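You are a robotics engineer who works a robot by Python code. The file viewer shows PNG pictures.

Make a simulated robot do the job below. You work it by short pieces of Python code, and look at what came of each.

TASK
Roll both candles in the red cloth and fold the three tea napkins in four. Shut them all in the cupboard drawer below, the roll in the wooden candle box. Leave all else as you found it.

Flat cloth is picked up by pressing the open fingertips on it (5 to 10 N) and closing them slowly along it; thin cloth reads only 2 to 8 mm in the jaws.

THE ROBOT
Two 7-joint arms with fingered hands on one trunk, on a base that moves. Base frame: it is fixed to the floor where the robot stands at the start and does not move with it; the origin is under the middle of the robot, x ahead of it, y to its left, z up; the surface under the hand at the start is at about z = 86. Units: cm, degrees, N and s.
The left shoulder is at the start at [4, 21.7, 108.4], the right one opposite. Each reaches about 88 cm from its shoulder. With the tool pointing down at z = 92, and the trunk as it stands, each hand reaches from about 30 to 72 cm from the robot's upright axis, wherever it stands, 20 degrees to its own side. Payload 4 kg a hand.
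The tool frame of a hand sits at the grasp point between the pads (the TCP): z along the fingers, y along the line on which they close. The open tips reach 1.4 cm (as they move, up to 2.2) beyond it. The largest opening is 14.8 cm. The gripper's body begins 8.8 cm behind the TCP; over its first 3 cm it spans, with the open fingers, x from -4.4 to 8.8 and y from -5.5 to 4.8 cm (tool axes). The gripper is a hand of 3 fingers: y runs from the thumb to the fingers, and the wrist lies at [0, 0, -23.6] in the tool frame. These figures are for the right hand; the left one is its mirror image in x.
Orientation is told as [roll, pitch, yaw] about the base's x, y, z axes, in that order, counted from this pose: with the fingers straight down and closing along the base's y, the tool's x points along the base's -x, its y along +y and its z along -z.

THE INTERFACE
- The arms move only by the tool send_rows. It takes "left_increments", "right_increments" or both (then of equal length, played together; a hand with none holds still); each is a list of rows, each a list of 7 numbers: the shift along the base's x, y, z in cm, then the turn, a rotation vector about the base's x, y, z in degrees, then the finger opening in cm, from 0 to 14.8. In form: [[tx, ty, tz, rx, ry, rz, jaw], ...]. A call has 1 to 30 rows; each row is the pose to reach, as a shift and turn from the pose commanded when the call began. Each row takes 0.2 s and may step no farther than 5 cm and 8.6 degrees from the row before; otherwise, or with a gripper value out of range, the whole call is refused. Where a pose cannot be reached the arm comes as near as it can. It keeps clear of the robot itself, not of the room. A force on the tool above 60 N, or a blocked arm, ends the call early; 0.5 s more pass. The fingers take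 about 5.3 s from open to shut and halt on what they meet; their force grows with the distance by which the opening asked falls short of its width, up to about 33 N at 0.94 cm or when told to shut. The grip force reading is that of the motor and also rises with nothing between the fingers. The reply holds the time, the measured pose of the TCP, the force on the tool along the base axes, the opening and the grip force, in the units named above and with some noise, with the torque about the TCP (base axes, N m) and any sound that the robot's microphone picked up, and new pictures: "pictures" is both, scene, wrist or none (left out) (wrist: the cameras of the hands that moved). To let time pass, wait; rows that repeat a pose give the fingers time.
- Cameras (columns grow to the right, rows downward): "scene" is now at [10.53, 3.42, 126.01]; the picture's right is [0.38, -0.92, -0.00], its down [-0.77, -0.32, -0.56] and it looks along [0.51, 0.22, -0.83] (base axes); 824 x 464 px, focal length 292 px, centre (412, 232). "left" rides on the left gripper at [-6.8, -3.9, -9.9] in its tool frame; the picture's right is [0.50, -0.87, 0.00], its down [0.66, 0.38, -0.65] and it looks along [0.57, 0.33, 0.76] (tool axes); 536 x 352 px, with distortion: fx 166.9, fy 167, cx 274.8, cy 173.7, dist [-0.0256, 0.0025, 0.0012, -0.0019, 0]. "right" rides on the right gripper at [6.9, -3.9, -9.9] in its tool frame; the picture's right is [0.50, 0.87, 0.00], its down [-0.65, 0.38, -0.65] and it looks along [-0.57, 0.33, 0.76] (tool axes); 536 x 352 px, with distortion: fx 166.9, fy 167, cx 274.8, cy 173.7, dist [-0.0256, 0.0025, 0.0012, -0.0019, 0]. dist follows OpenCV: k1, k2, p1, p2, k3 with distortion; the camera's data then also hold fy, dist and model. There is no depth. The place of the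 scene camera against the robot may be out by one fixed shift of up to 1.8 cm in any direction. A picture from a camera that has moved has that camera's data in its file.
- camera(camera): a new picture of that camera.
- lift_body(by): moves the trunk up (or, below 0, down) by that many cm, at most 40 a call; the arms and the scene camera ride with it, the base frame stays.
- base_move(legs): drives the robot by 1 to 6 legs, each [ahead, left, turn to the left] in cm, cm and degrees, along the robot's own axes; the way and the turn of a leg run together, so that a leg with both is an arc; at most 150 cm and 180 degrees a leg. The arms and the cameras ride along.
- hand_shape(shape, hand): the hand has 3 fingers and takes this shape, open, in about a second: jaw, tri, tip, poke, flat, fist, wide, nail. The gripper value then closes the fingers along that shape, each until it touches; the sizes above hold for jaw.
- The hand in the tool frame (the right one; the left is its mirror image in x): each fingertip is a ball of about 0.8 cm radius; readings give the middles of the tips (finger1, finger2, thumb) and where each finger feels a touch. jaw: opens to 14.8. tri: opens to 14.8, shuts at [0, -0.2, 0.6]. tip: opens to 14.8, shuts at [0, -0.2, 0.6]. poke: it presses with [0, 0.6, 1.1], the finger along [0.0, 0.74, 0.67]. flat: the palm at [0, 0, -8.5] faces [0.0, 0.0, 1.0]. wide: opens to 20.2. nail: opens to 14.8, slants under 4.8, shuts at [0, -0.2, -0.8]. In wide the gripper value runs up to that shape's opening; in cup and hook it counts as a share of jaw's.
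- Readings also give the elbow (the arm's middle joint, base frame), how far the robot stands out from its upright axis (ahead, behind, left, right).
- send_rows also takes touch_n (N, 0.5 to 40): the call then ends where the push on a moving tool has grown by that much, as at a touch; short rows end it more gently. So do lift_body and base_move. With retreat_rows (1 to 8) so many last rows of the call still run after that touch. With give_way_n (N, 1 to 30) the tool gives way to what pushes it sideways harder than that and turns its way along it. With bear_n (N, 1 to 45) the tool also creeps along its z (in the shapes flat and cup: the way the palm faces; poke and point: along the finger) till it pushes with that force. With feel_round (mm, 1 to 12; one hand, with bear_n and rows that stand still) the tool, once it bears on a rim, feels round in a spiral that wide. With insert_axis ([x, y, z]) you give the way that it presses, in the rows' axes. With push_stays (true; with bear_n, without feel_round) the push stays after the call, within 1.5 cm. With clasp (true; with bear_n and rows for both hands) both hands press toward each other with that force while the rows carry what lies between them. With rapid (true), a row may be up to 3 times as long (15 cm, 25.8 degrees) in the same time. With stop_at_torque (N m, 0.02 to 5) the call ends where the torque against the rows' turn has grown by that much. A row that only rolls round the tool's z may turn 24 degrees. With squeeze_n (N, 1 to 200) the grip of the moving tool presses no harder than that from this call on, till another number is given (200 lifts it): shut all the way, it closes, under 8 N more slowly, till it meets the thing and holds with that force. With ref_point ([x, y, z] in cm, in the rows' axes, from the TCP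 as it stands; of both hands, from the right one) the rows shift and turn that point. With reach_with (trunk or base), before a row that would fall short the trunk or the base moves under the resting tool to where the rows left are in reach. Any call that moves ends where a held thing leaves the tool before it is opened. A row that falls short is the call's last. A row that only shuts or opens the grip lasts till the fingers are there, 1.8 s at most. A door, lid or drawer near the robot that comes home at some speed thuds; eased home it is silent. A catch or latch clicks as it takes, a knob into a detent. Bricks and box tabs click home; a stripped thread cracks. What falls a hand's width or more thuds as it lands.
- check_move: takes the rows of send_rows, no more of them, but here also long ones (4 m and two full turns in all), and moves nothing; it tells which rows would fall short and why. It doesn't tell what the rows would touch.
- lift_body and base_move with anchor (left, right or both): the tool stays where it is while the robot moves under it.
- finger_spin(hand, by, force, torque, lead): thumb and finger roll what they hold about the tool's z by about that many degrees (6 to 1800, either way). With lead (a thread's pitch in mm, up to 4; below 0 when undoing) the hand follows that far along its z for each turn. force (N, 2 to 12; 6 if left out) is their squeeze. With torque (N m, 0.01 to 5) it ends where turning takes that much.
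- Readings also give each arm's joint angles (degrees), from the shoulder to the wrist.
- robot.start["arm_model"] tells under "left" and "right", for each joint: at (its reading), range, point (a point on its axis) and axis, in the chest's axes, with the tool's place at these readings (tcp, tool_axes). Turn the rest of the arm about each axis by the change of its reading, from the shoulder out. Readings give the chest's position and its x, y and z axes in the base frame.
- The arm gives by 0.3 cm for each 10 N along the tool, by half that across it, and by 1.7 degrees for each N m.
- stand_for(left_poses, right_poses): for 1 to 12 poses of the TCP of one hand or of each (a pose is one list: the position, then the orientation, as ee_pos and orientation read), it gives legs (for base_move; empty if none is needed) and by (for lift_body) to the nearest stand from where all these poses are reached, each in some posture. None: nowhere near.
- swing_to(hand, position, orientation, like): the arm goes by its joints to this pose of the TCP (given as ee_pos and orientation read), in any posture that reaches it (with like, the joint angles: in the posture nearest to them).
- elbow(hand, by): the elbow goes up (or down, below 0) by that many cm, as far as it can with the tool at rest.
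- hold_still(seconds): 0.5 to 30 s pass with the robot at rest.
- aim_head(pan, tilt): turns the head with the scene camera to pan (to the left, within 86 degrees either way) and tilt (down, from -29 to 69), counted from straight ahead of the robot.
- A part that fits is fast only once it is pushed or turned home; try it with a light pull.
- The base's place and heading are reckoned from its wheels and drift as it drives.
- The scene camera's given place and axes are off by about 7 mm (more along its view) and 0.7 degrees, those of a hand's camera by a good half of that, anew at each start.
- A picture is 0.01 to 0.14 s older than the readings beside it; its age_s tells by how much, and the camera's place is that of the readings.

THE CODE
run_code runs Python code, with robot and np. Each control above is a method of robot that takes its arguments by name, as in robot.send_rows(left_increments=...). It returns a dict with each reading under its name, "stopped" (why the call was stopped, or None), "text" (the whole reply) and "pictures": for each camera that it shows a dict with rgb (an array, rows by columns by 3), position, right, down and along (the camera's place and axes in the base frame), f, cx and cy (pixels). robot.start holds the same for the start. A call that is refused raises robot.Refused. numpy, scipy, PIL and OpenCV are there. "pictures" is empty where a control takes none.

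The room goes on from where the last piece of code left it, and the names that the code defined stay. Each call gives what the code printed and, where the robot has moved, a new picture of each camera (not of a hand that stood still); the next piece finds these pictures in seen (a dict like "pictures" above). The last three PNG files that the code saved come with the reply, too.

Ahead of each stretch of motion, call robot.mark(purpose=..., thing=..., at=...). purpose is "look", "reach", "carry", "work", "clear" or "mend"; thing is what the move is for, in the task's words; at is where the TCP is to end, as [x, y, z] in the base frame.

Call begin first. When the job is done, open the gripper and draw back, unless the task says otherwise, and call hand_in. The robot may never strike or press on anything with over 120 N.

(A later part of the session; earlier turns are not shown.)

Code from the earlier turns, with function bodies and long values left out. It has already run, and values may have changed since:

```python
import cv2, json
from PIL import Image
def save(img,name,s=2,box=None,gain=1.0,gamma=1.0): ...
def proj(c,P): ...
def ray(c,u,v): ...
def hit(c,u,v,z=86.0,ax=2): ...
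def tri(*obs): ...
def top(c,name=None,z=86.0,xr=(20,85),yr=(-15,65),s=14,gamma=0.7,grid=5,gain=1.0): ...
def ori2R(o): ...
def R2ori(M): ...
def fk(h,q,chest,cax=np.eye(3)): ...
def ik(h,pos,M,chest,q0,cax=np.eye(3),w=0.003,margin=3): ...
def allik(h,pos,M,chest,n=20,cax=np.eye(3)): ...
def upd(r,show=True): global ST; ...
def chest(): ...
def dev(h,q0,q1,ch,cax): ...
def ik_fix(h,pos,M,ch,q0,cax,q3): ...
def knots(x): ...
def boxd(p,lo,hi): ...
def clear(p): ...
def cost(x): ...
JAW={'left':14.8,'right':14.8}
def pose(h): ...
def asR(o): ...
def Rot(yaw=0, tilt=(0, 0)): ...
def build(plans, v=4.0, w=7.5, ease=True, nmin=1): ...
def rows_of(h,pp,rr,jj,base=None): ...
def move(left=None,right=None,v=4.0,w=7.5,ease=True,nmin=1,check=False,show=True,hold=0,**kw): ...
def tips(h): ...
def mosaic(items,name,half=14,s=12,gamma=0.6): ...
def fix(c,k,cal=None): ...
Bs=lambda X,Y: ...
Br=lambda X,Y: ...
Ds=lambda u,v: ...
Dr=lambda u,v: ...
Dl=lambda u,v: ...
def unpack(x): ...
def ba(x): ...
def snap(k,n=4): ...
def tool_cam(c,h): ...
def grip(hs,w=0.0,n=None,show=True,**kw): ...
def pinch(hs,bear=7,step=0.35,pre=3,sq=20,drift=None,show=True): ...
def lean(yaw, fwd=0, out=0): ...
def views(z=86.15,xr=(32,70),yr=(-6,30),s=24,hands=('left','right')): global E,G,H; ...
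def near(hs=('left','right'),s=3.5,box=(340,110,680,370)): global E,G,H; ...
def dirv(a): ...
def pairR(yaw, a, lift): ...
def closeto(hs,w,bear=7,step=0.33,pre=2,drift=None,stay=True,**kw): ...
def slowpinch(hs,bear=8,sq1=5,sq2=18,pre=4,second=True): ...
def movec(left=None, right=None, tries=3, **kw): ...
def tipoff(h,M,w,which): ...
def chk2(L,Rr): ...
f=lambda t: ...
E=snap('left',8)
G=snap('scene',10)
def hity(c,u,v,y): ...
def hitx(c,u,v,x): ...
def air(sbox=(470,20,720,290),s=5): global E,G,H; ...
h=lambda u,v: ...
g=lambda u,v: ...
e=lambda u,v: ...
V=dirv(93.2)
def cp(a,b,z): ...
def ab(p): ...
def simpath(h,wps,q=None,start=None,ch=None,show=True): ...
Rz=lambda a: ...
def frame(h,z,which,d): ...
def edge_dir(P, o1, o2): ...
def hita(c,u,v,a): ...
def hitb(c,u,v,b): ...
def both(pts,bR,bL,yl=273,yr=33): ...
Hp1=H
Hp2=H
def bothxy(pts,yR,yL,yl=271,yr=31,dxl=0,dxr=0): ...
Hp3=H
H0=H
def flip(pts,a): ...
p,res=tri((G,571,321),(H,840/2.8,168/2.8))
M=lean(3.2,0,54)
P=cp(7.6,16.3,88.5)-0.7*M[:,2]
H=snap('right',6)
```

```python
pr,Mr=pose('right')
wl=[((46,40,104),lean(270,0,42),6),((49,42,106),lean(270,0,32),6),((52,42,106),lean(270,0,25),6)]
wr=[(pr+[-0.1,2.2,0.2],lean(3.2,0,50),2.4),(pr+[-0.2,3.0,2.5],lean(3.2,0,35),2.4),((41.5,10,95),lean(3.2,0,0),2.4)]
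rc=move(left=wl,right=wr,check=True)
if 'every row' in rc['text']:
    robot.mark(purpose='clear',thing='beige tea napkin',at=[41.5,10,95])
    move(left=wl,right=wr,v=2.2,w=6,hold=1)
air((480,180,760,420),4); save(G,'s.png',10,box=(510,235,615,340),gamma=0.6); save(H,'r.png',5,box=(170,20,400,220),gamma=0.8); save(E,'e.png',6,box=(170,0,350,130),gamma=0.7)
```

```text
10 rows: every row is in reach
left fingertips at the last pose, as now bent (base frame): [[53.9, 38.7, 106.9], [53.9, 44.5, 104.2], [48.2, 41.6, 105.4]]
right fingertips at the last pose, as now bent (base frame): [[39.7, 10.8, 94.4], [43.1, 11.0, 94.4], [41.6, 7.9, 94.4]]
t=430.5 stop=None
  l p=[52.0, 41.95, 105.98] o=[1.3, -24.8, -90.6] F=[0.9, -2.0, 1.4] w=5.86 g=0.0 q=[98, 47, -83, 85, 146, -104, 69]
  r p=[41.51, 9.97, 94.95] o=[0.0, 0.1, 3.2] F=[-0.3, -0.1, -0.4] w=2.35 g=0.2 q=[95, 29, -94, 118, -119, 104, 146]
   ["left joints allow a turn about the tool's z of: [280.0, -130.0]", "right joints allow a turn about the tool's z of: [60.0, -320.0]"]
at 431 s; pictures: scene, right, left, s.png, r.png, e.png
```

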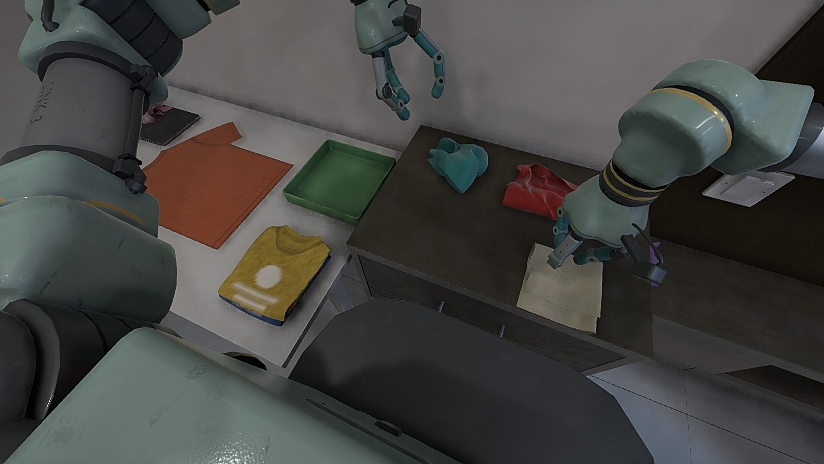

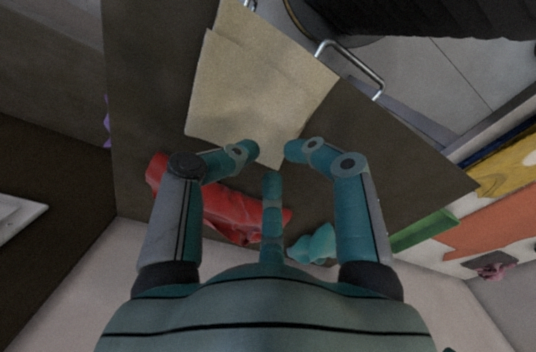

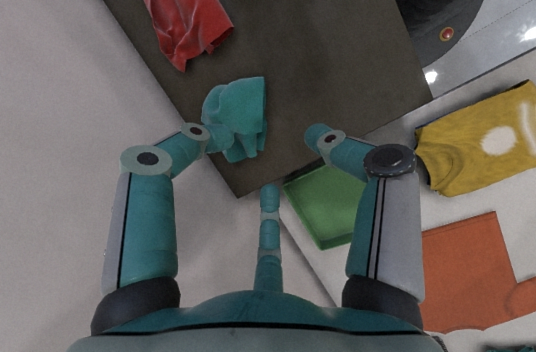

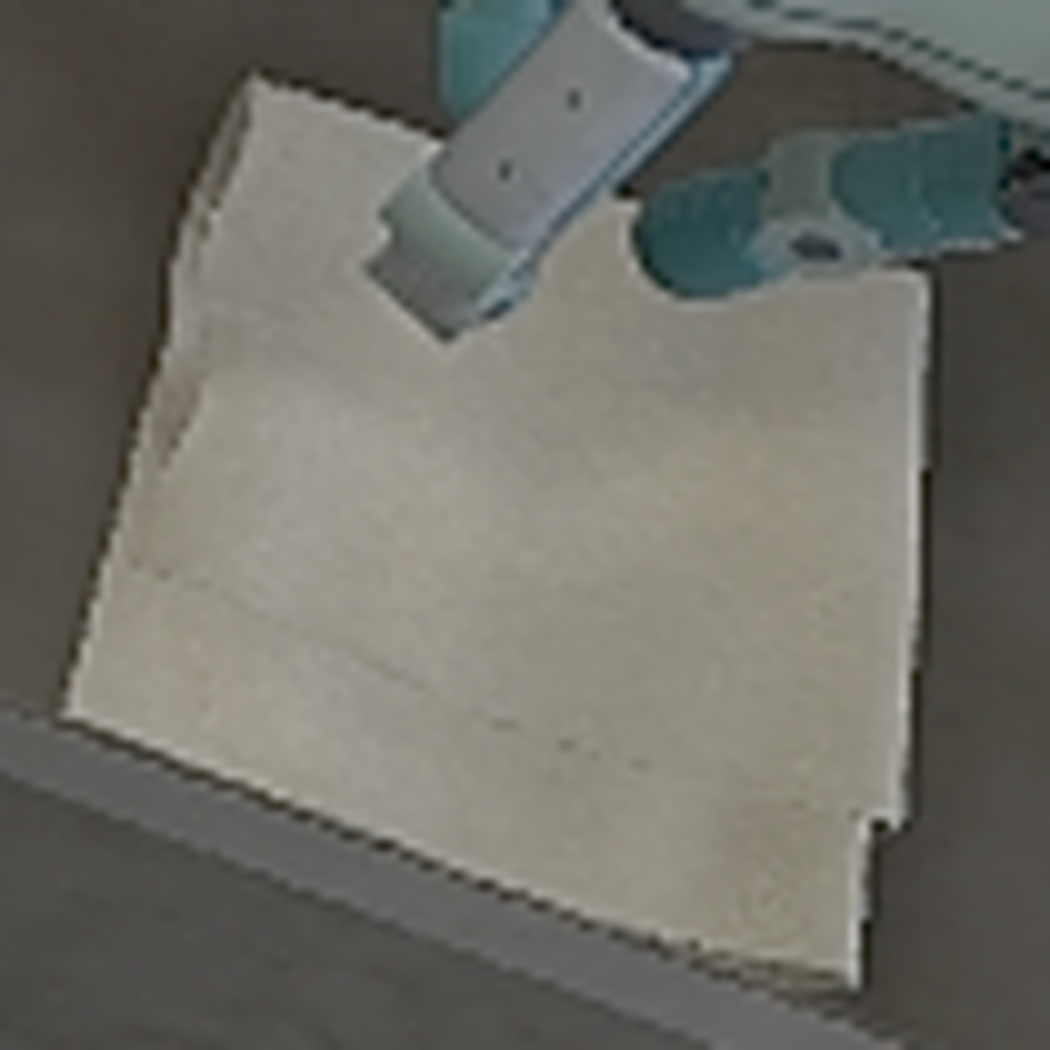

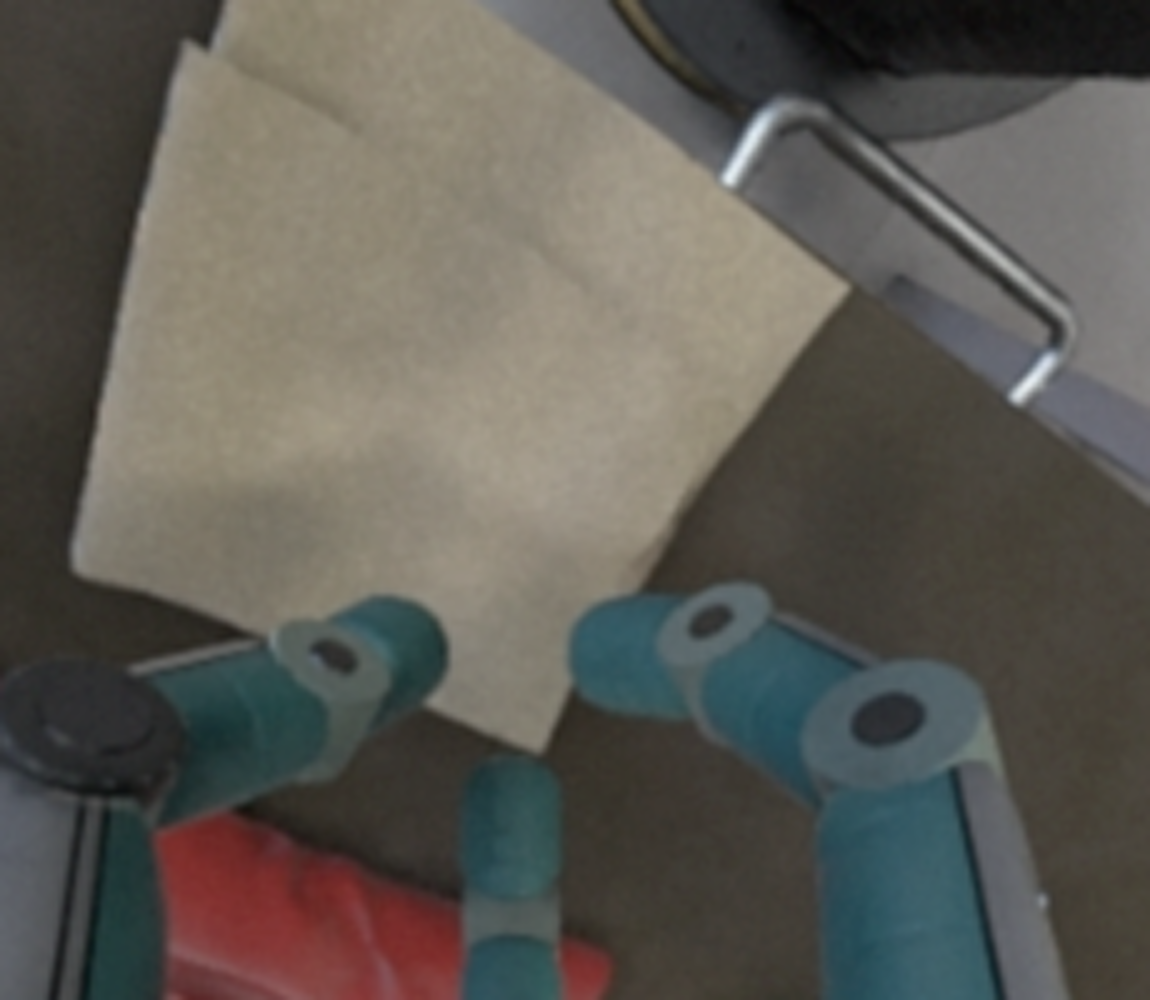

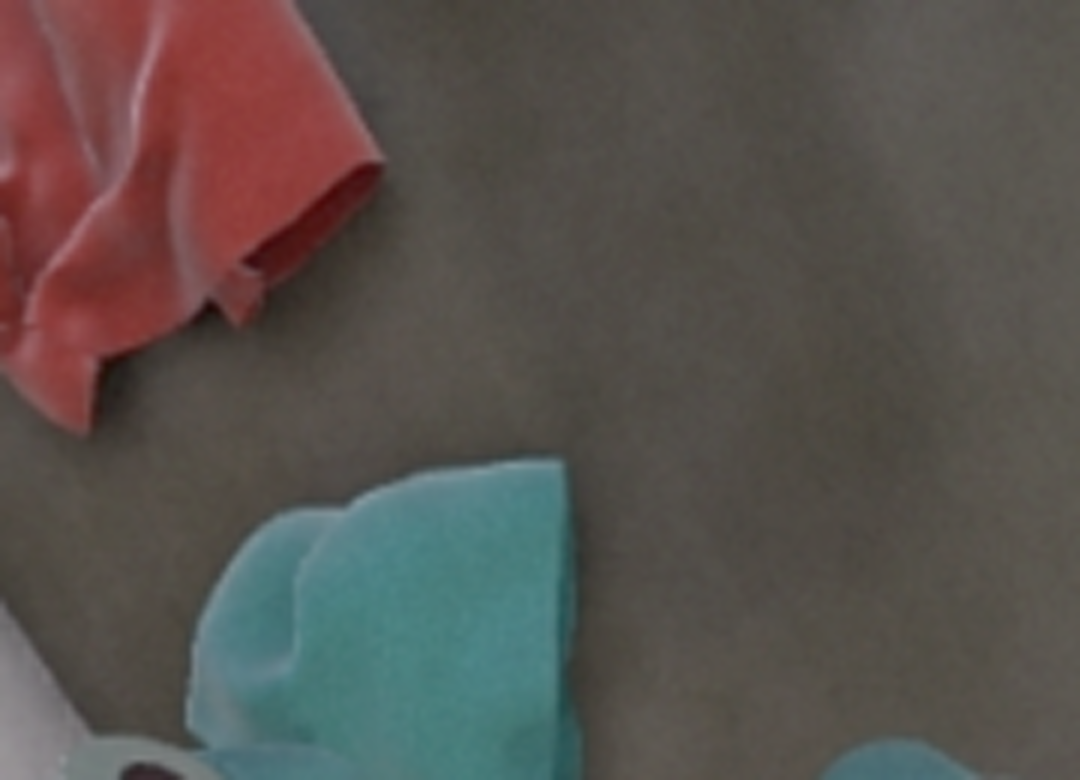

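```python
for uv in [(535.3,242.3),(603,262.3),(600.3,317.5),(595.7,333.5),(516.3,306.3)]: print(ab(hit(G,*uv,86.7)))
ims=[]
for c,box in ((Hp1,(55,0,205,120)),(Hp2,(85,0,235,120)),(Hp3,(70,15,220,135)),(H0,(55,30,205,150))):
    a=c['rgb'][box[1]:box[3],box[0]:box[2]]; a=(np.clip((a/255.)**0.55*1.1,0,1)*255).astype(np.uint8); ims.append(cv2.resize(a,None,fx=5,fy=5,interpolation=cv2.INTER_CUBIC))
Image.fromarray(np.vstack([np.hstack(ims[:2]),np.hstack(ims[2:])])).save('p.png')
for c in (Hp1,Hp2,Hp3,H0): print(c['position'])
```

```text
[13.91 20.2  86.7 ]
[14.48  7.97 86.7 ]
[ 3.48  7.67 86.7 ]
[ 0.48  8.15 86.7 ]
[-0.12 20.77 86.7 ]
[ 49.01252599 -19.90175679 103.52683946]
[ 52.15552485 -21.53068666 103.17024773]
[ 32.16498547 -20.82988029  93.87389163]
[ 34.686136   -28.59112151  92.4437693 ]
at 431 s; pictures: p.png
```

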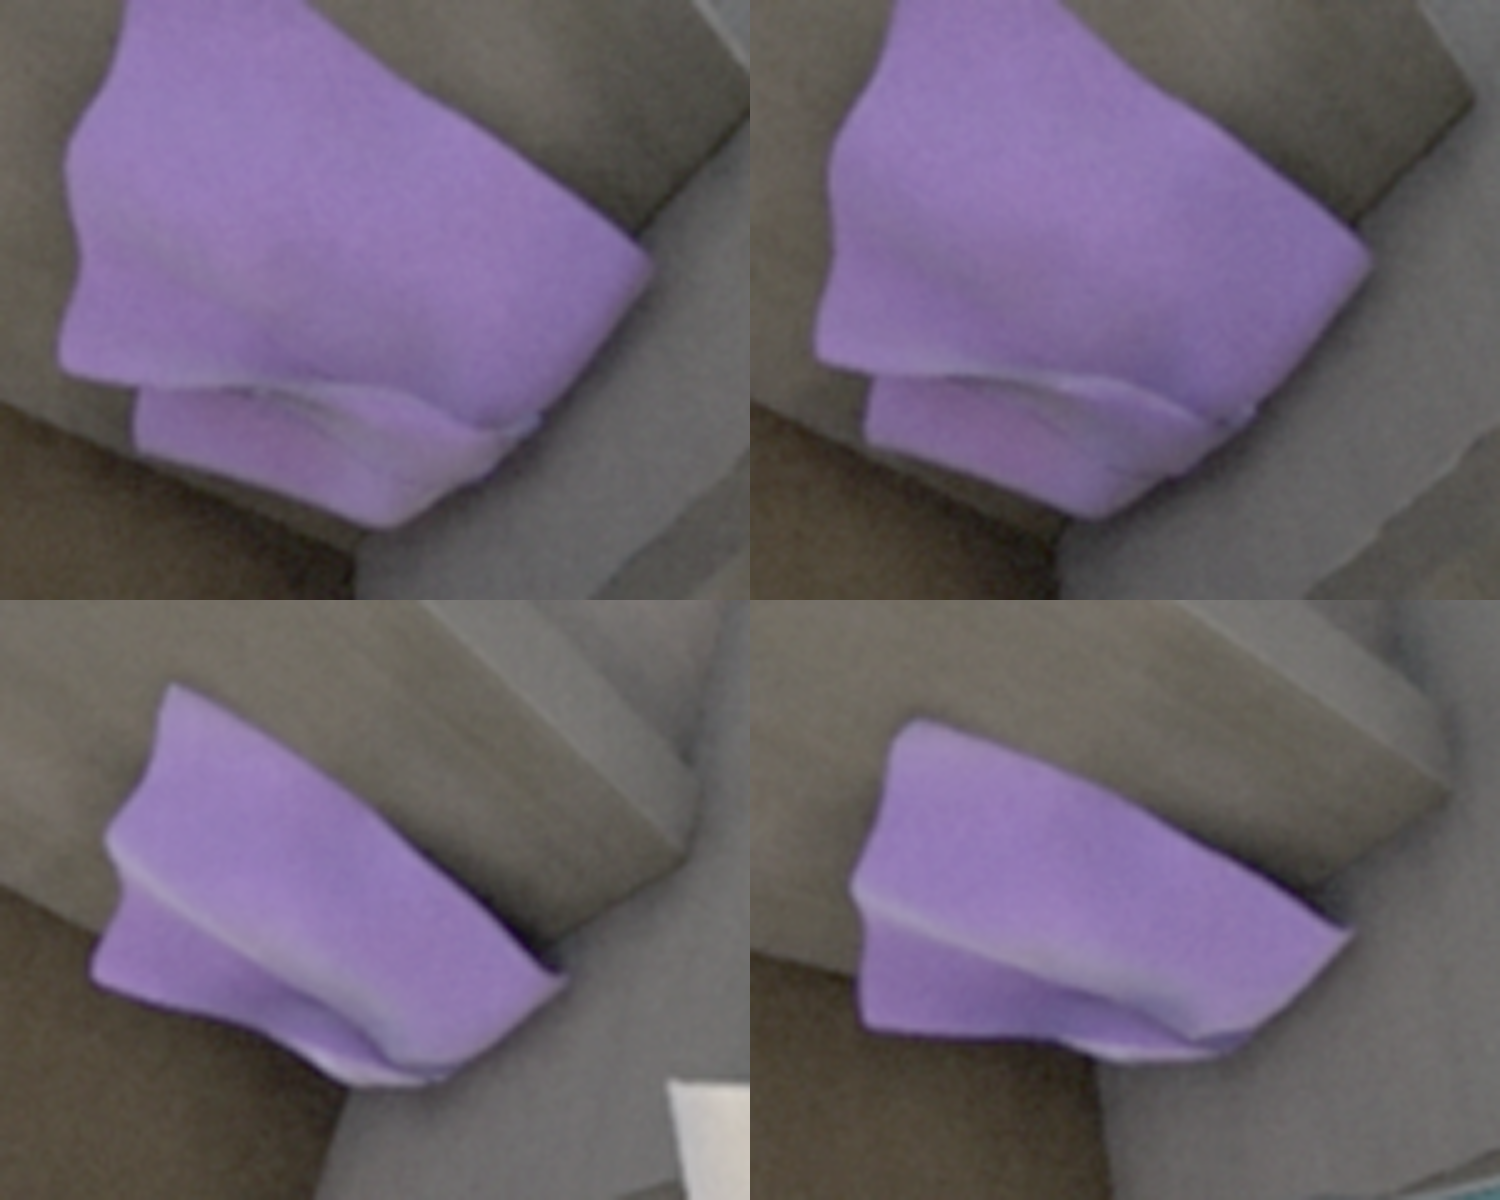

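```python
boxes=[(55,0,0,0),(85,0,750,0),(70,15,0,600),(55,30,750,600)]; cams=[Hp1,Hp2,Hp3,H0]
def T4(*pts):
    obs=[(c,b[0]+(p[0]-b[2])/5-0.4,b[1]+(p[1]-b[3])/5-0.4) for c,b,p in zip(cams,boxes,pts) if p]
    p,res=tri(*obs); return p,ab(p),res
print('P1',T4(None,None,(172,685),(915,720)))
print('P2',T4((652,262),(1372,260),(565,978),(1353,932)))
print('P3',T4((65,370),(820,355),(95,975),(865,1022)))
print('P4',T4((68,165),(830,170),(105,840),(852,885)))
print('P5',T4((540,412),(1255,405),(440,1078),(1240,1040)))
print('P6',T4((138,450),(868,440),None,None))
print('P7',T4((390,525),(1100,515),None,None))
print('bench',T4(None,(1475,100),(685,860),(1450,800)))
print('corner',T4((355,570),(1058,540),None,None))
```

```text
P1 (array([ 59.56, -17.17,  71.42]), array([ 24.37, -11.25,  71.42]), array([0.03, 0.03]))
P2 (array([56.86, -7.18, 73.52]), array([22.23, -1.12, 73.52]), array([0.06, 0.05, 0.05, 0.06]))
P3 (array([ 69.14, -14.64,  75.17]), array([34.08, -9.26, 75.17]), array([0.07, 0.05, 0.06, 0.04]))
P4 (array([ 65.71, -16.1 ,  72.72]), array([ 30.57, -10.52,  72.72]), array([0.12, 0.13, 0.09, 0.02]))
P5 (array([62.04, -7.58, 76.09]), array([27.38, -1.81, 76.09]), array([0.21, 0.08, 0.12, 0.26]))
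P6 (array([ 72.26, -12.1 ,  72.76]), array([37.33, -6.89, 72.76]), array([0., 0.]))
P7 (array([69.71, -6.86, 73.74]), array([35.08, -1.52, 73.74]), array([0., 0.]))
bench (array([51.68, -7.4 , 70.97]), array([17.05, -1.05, 70.97]), array([0.02, 0.08, 0.06]))
corner (array([70.42, -7.74, 75.62]), array([35.74, -2.44, 75.62]), array([0.31, 0.31]))
at 431 s; pictures: none, as the robot has not moved
```

```python
P=cp(7.5,15.5,88.7)
wl=[((47,34,103),lean(285,0,15),5),(P+[0.5,6,7],lean(305,0,4),5),(P,lean(315,0,0),5)]
wr=[((43,-3,99),lean(10,3,-5),4),((50,-14,96),lean(20,10,-10),5),((56,-17,88),lean(30,18,-12),6)]
simpath('left',[(w[0],w[1]) for w in wl]+[(cp(9,28,88),lean(270)),(cp(4.9,44.5,88),lean(225))])
simpath('right',[(w[0],w[1]) for w in wr]+[((63.5,-14,72.6),lean(30,18,-12))])
rc=move(left=wl,right=wr,check=True)
if 'every row' in rc['text']:
    robot.mark(purpose='reach',thing='folded beige tea napkin',at=list(map(float,P)))
    move(left=wl,right=wr,v=3.5,w=7)
air((480,180,824,420),3)
```

```text
l [ 47.  34. 103.] q [103.  41. -93. 103. 137. -96. 102.] err 0.00 elb [ 29.  62. 124.] wr [ 47.  40. 126.]
l [41.7 14.6 95.7] q [ 104.    8. -104.  103.  126.  -85.  147.] err 0.00 elb [ 37.  43. 126.] wr [ 42.  16. 119.]
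l [41.2  8.6 88.7] q [  99.   -5. -110.   92.  122.  -82.  158.] err 0.00 elb [ 38.  35. 122.] wr [ 41.   9. 112.]
l [42.  21.2 88. ] q [  93.   15. -106.  106.  115.  -89.  113.] err 0.00 elb [ 38.  48. 119.] wr [ 42.  21. 112.]
l [37.  37.4 88. ] q [  89.   44. -102.  126.  112.  -97.   63.] err 0.00 elb [ 29.  64. 117.] wr [ 37.  37. 112.]
r [43. -3. 99.] q [ 102.   53.  -95.  122. -114.  102.  120.] err 0.00 elb [ 30. -31. 122.] wr [ 42.  -5. 122.]
r [ 50. -14.  96.] q [  98.   66.  -97.  107. -112.   89.   87.] err 0.00 elb [ 24. -36. 119.] wr [ 46. -18. 119.]
r [ 56. -17.  88.] q [  85.   65.  -97.   95. -110.   67.   74.] err 0.00 elb [ 25. -35. 116.] wr [ 49. -22. 110.]
r [ 63.5 -14.   72.6] q [  68.   44.  -94.   62. -101.   52.   63.] err 0.00 elb [ 32. -26. 106.] wr [ 57. -19.  95.]
13 rows: every row is in reach
left fingertips at the last pose, as now bent (base frame): [[44.8, 7.6, 88.2], [40.3, 12.1, 88.2], [38.5, 5.8, 88.1]]
right fingertips at the last pose, as now bent (base frame): [[54.3, -16.9, 86.9], [57.0, -15.2, 88.1], [57.2, -18.6, 87.4]]
t=434.9 stop=None
  l p=[41.18, 8.5, 88.72] o=[0.2, 0.0, -44.8] F=[0.4, -0.4, 0.2] w=4.85 g=0.2 q=[100, -5, -111, 93, 122, -80, 159]
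  r p=[56.0, -17.04, 88.05] o=[2.8, -21.4, 31.1] F=[-0.3, 1.5, -1.1] w=5.81 g=0.0 q=[86, 65, -97, 96, -110, 67, 74]
   ["left joints allow a turn about the tool's z of: [360.0, -40.0]", "right joints allow a turn about the tool's z of: [100.0, -250.0]"]
at 435 s; pictures: scene, right, left, s.png, r.png, e.png
```

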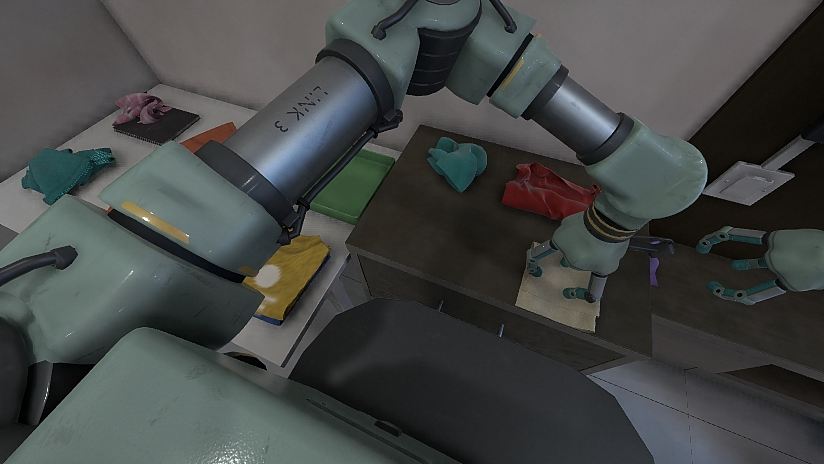

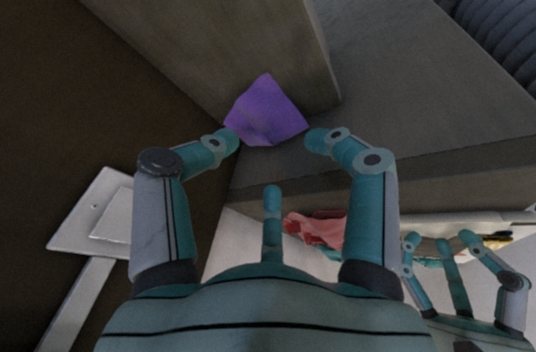

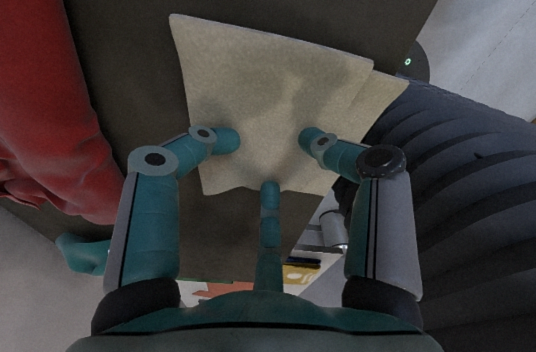

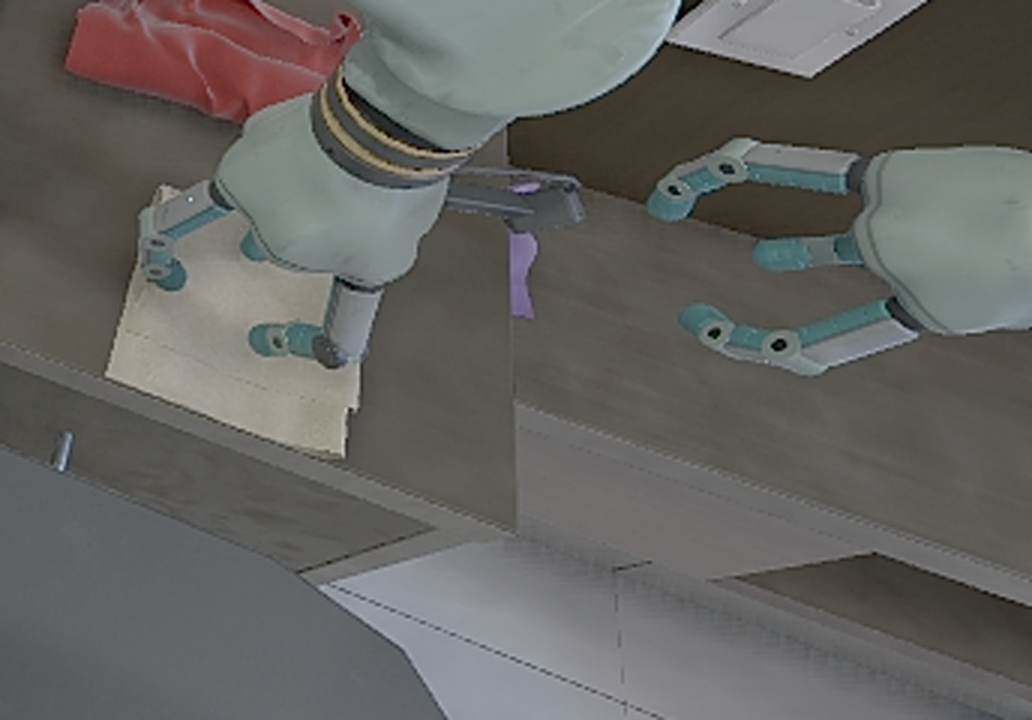

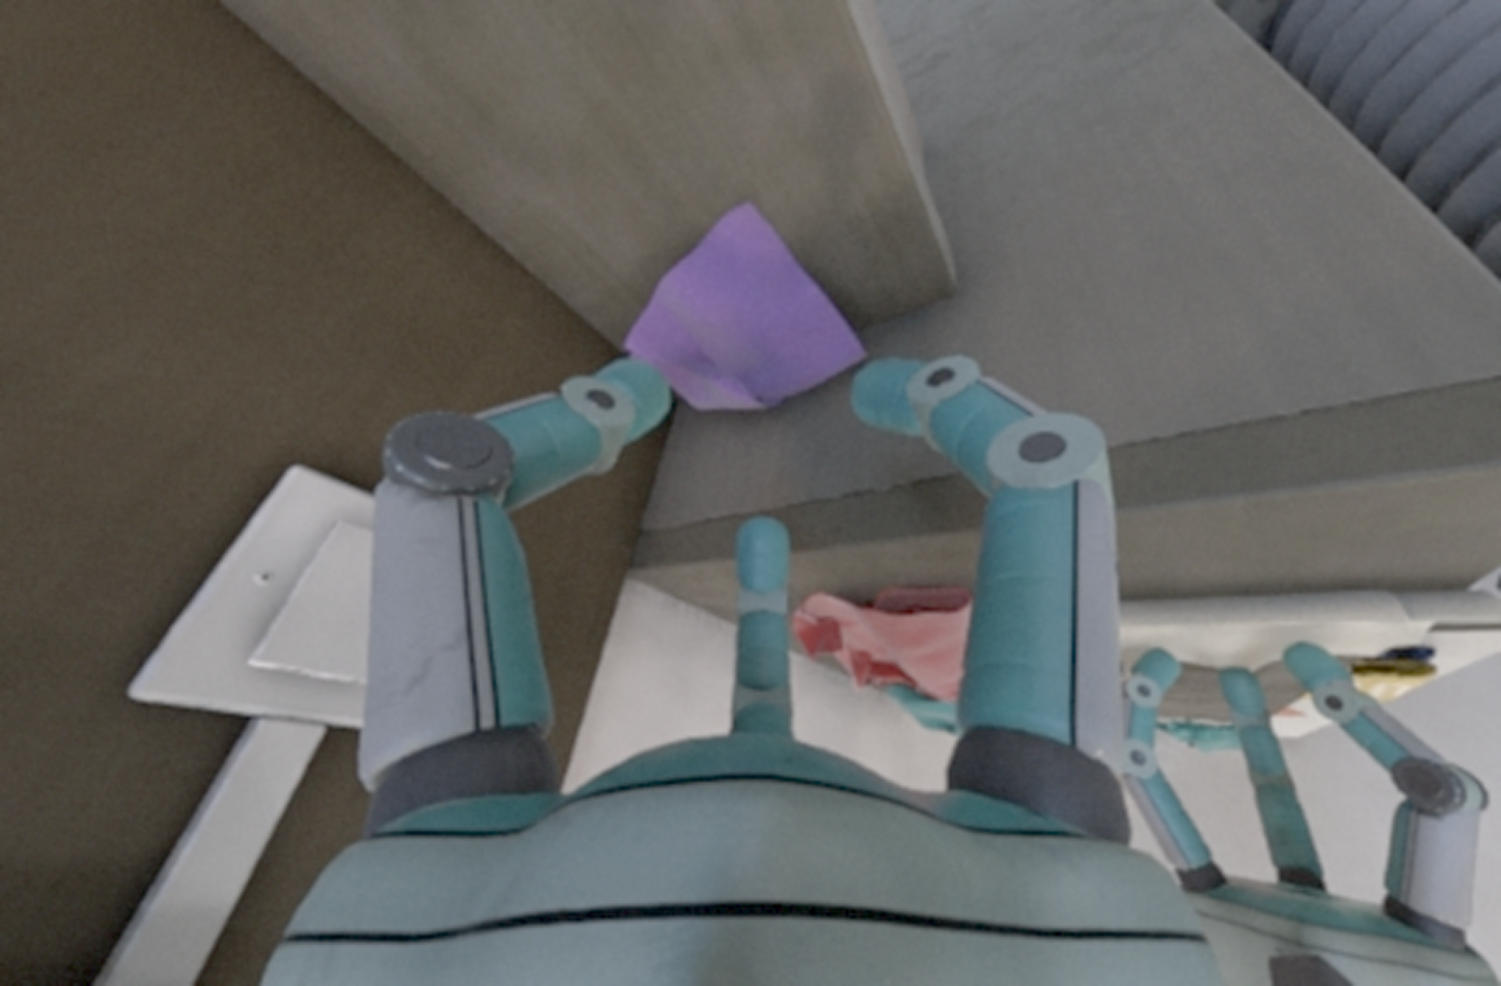

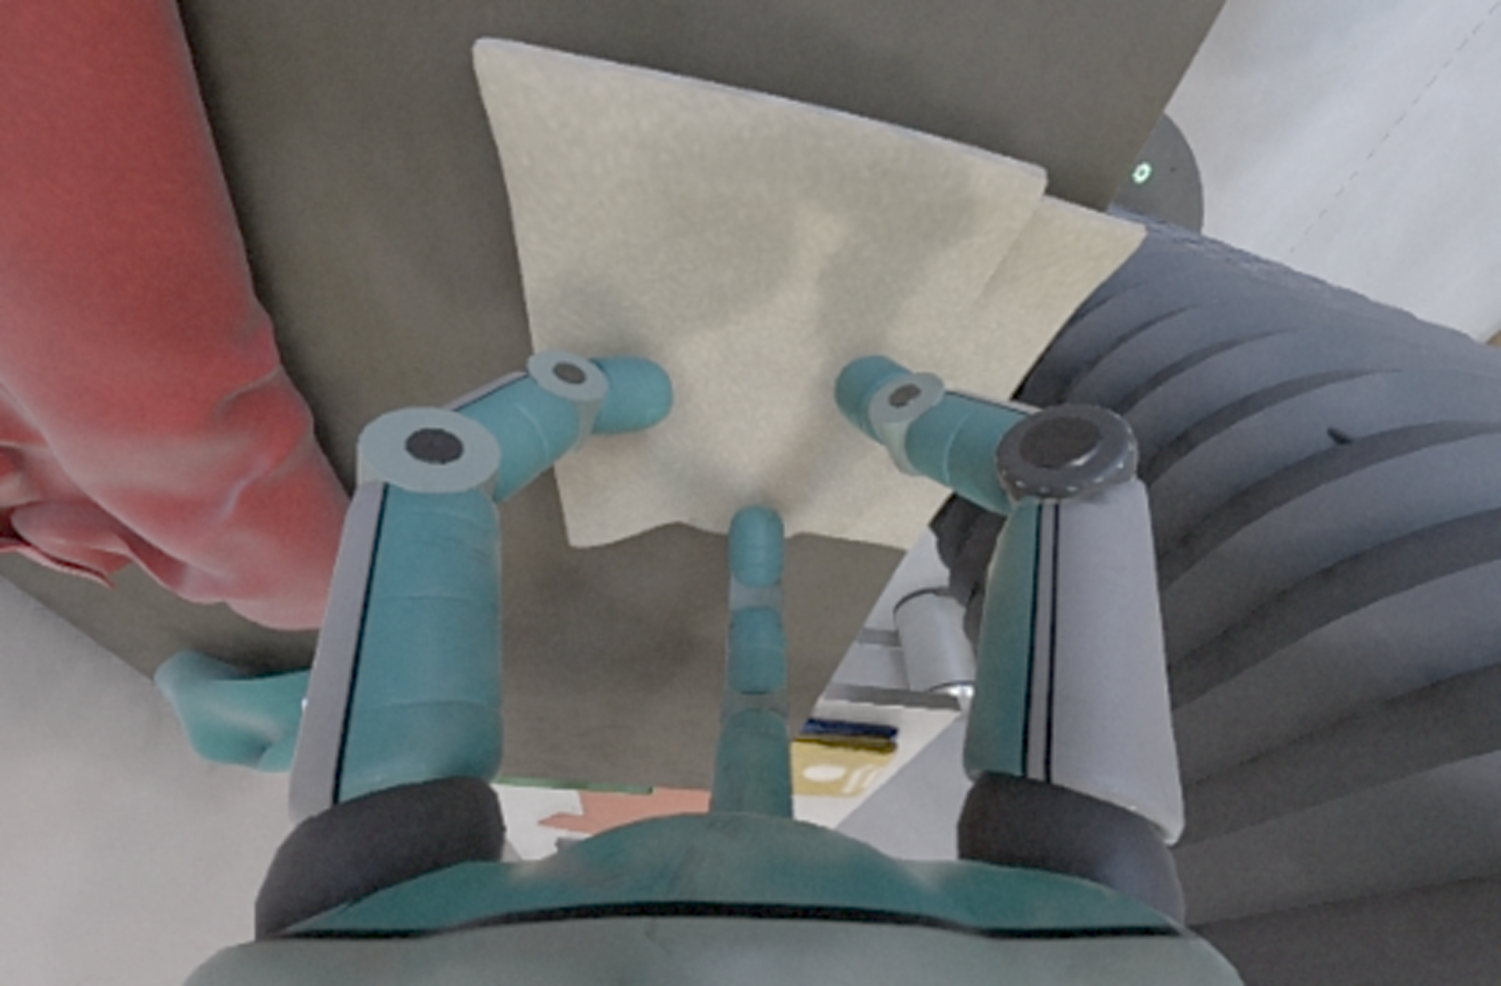

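```python
def slide(h,pts,bear=5,pre=3,v=2.0,w=6,**kw):
    # pts: [(xy, yaw change)] from the present pose; fingertips bear on the cloth
    p0,M0=pose(h); wps=[((q[0],q[1],p0[2]),Rz(a)@M0,None) for q,a in pts]
    out,N=build({h:wps},v,w,True,1); a,b,c=out[h]; rows=rows_of(h,a,b,c)
    rows=[[0,0,0,0,0,0,JAW[h]]]*pre+[list(x) for x in rows]; assert len(rows)<=30,len(rows)
    r=upd(robot.send_rows(**{h+'_increments':rows},bear_n=bear,**kw)); print(tips(h),r.get(h+'_touch')); return r
robot.mark(purpose='carry',thing='folded beige tea napkin',at=list(map(float,cp(4.9,44.5,88))))
slide('left',[(cp(9.5,22,0),-15),(cp(9.5,29,0),-40)],pre=4,push_stays=True)
air((380,160,640,360),4)
```

```text
t=438.3 stop=None
  l p=[42.58, 22.15, 87.68] o=[0.2, -0.1, -85.1] F=[0.8, -2.4, 5.6] w=4.99 g=0.0 q=[95, 16, -108, 107, 114, -85, 115]
  r p=[55.98, -17.06, 88.05] o=[2.9, -21.4, 31.0] F=[-0.4, 1.3, -1.2] w=5.81 g=0.1 q=[86, 65, -97, 96, -109, 67, 74]
[[44.49 19.34 87.09]
 [44.   25.2  87.05]
 [39.31 21.89 87.02]] None
at 438 s; pictures: scene, left, s.png, r.png, e.png
```

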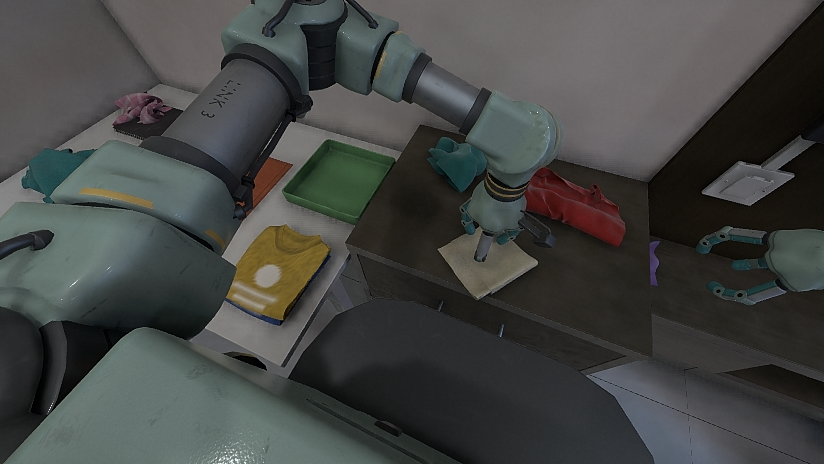

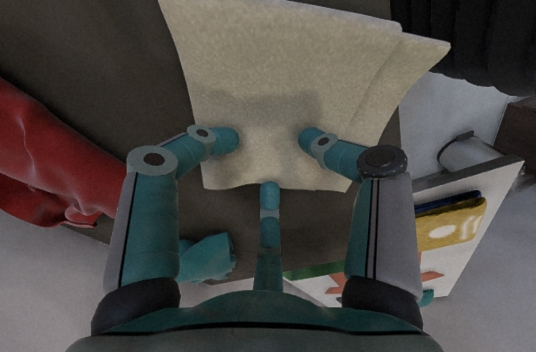

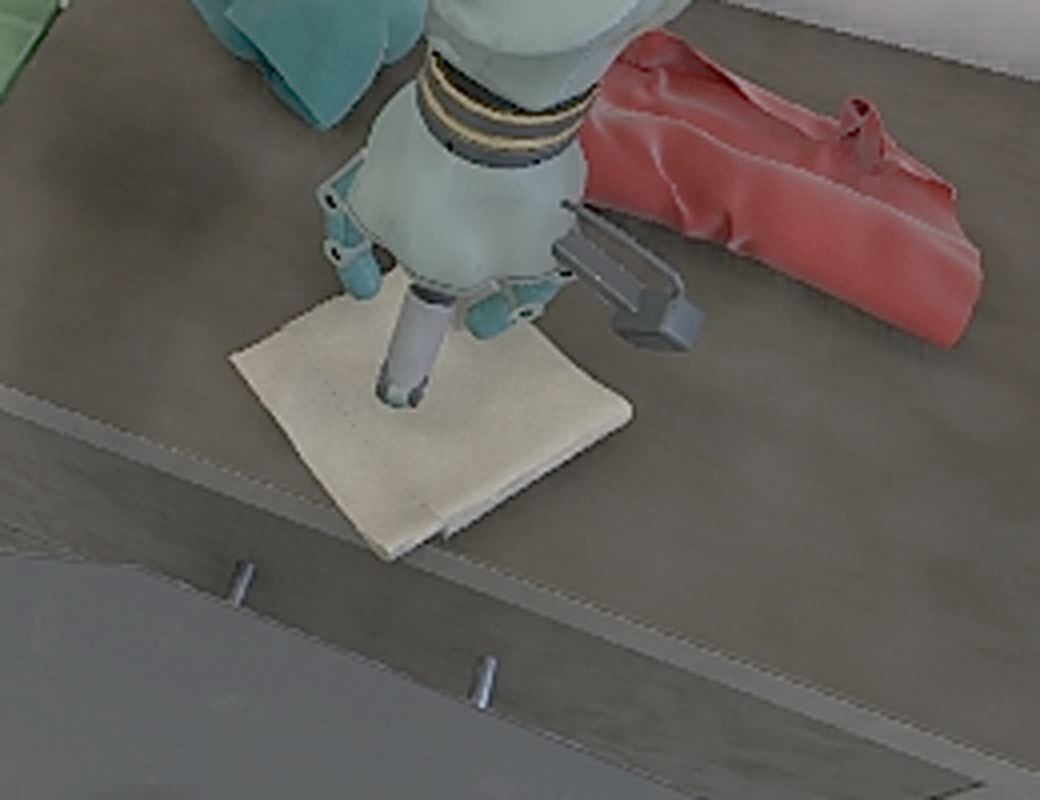

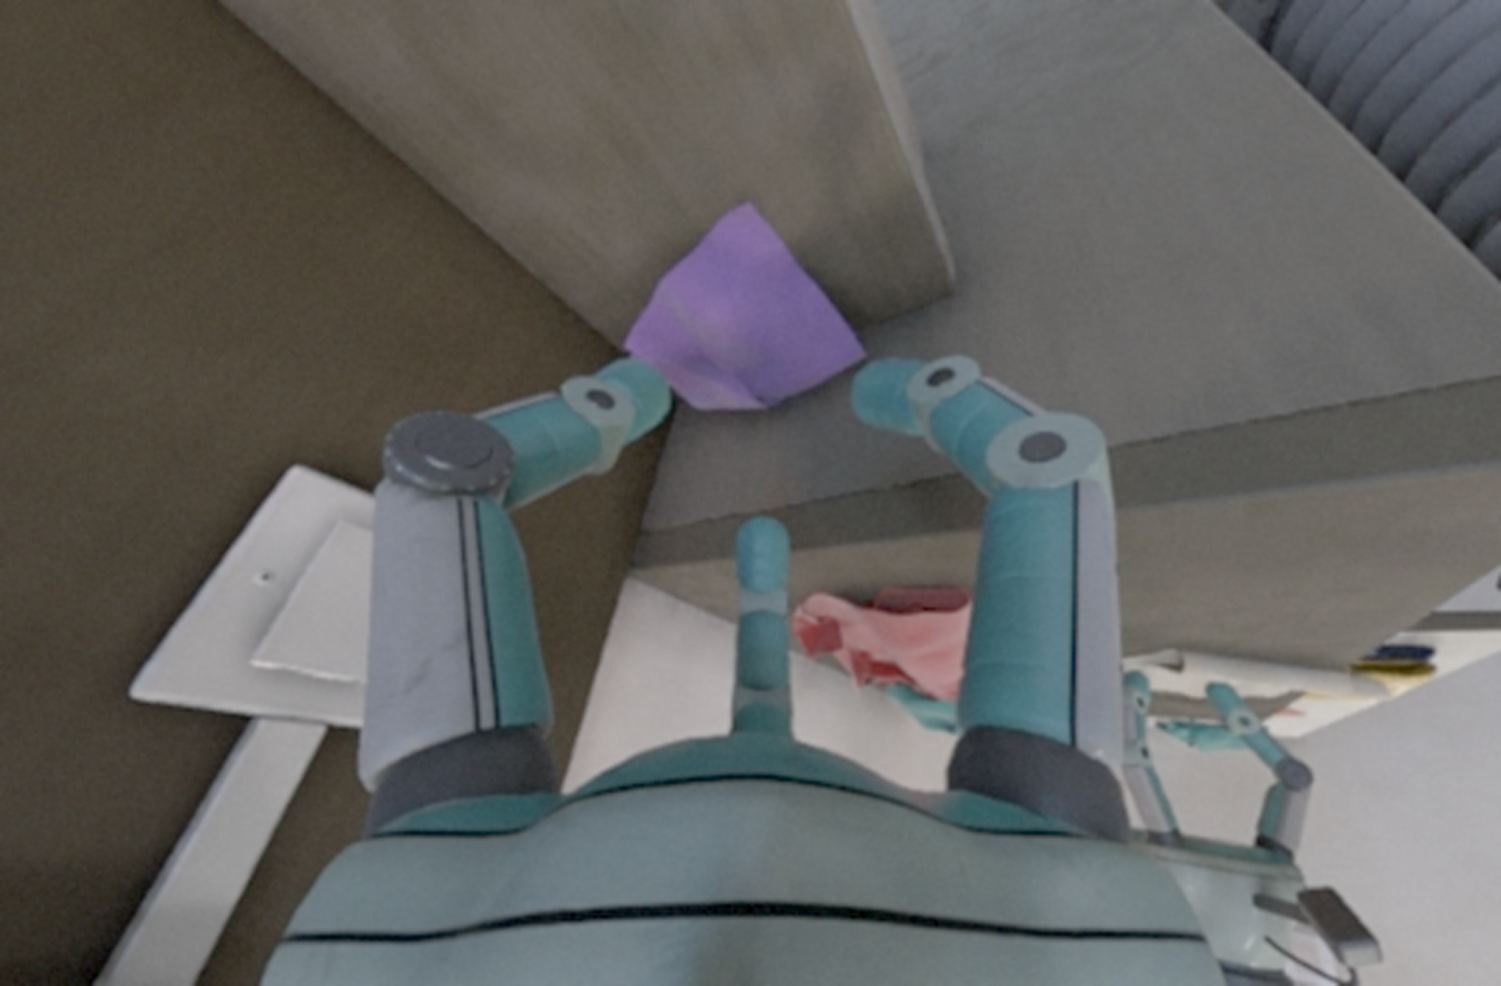

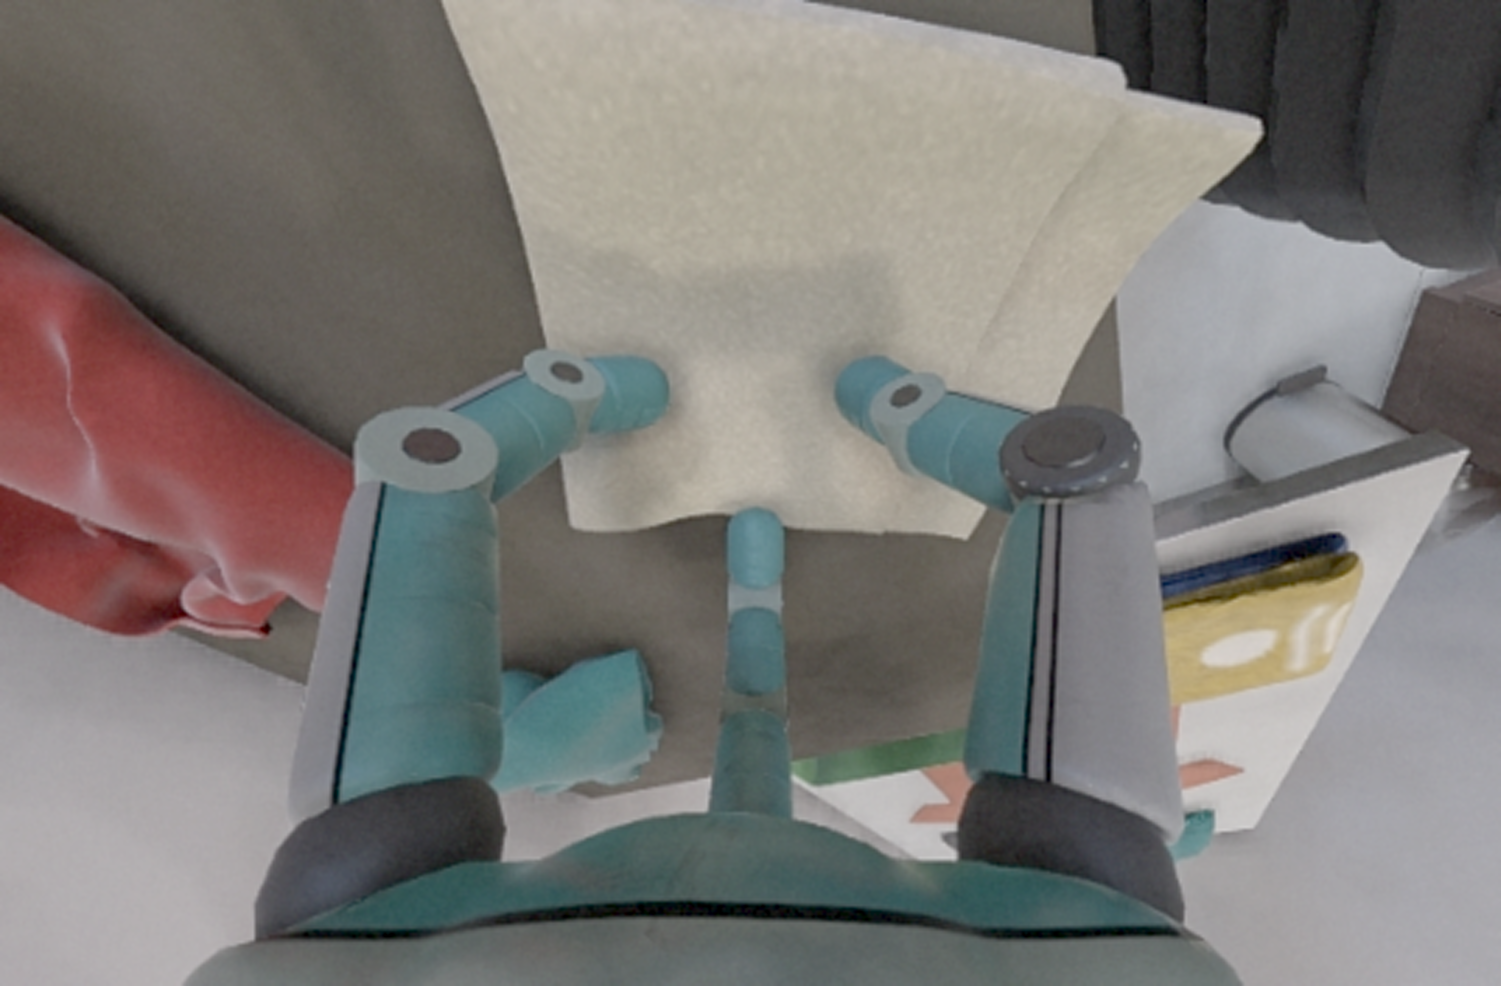

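```python
c1=hit(G,538,262.3,86.7); c2=hit(G,491.3,294.5,86.7); p=pose('left')[0]
e=(c1-c2)/np.linalg.norm(c1-c2); ang=np.degrees(np.arctan2(e[1],e[0])); dist=abs(np.cross(e,p-c1)[2]); print(ang,dist)
rot=(-86.8)-ang
slide('left',[(cp(8.5,37,0),rot*0.62),(cp(dist-2.8,44.5,0),rot)],pre=1)
pl=pose('left')[0]
robot.mark(purpose='reach',thing='purple tea napkin',at=[63,-14,72.6])
wl=[(pl+[0,0,4],None,5),((41,36,102),lean(250,0,25),4),((43,35,108),lean(270,0,55),3.6)]
wr=[((57,-16.8,86),lean(30,18,-12),6),((59,-16,82.5),lean(30,18,-12),6),((61,-15.2,79),lean(30,18,-12),6)]
rc=move(left=wl,right=wr,check=True)
if 'every row' in rc['text']: move(left=wl,right=wr,v=3.5,w=7)
air((330,150,520,320),5)
```

```text
-30.18368065722234 8.531894262557481
t=441.7 stop=None
  l p=[37.82, 37.5, 87.69] o=[0.5, -0.2, -141.4] F=[1.1, -2.5, 5.9] w=4.92 g=0.0 q=[91, 44, -104, 125, 111, -93, 54]
  r p=[55.97, -17.07, 88.06] o=[2.9, -21.4, 31.0] F=[-0.6, 1.2, -0.9] w=5.81 g=0.1 q=[86, 65, -97, 96, -109, 67, 74]
[[36.79 34.46 87.15]
 [41.15 38.01 87.06]
 [35.79 40.07 87.01]] None
13 rows: every row is in reach
left fingertips at the last pose, as now bent (base frame): [[44.6, 32.9, 109.7], [44.7, 36.2, 105.1], [39.7, 34.5, 107.2]]
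right fingertips at the last pose, as now bent (base frame): [[57.6, -15.0, 77.3], [62.8, -11.8, 79.7], [63.2, -18.2, 78.3]]
t=446.0 stop=None
  l p=[42.9, 34.99, 107.71] o=[4.6, -54.8, -92.6] F=[0.4, -1.2, 2.2] w=3.65 g=0.1 q=[93, 63, -86, 109, 154, -67, 50]
  r p=[61.02, -15.12, 79.0] o=[1.9, -21.7, 31.9] F=[-0.2, 1.5, -0.3] w=5.81 g=0.0 q=[74, 54, -96, 79, -107, 56, 71]
   ["left joints allow a turn about the tool's z of: [290.0, -130.0]", "right joints allow a turn about the tool's z of: [110.0, -240.0]"]
at 446 s; pictures: scene, right, left, s.png, r.png, e.png
```

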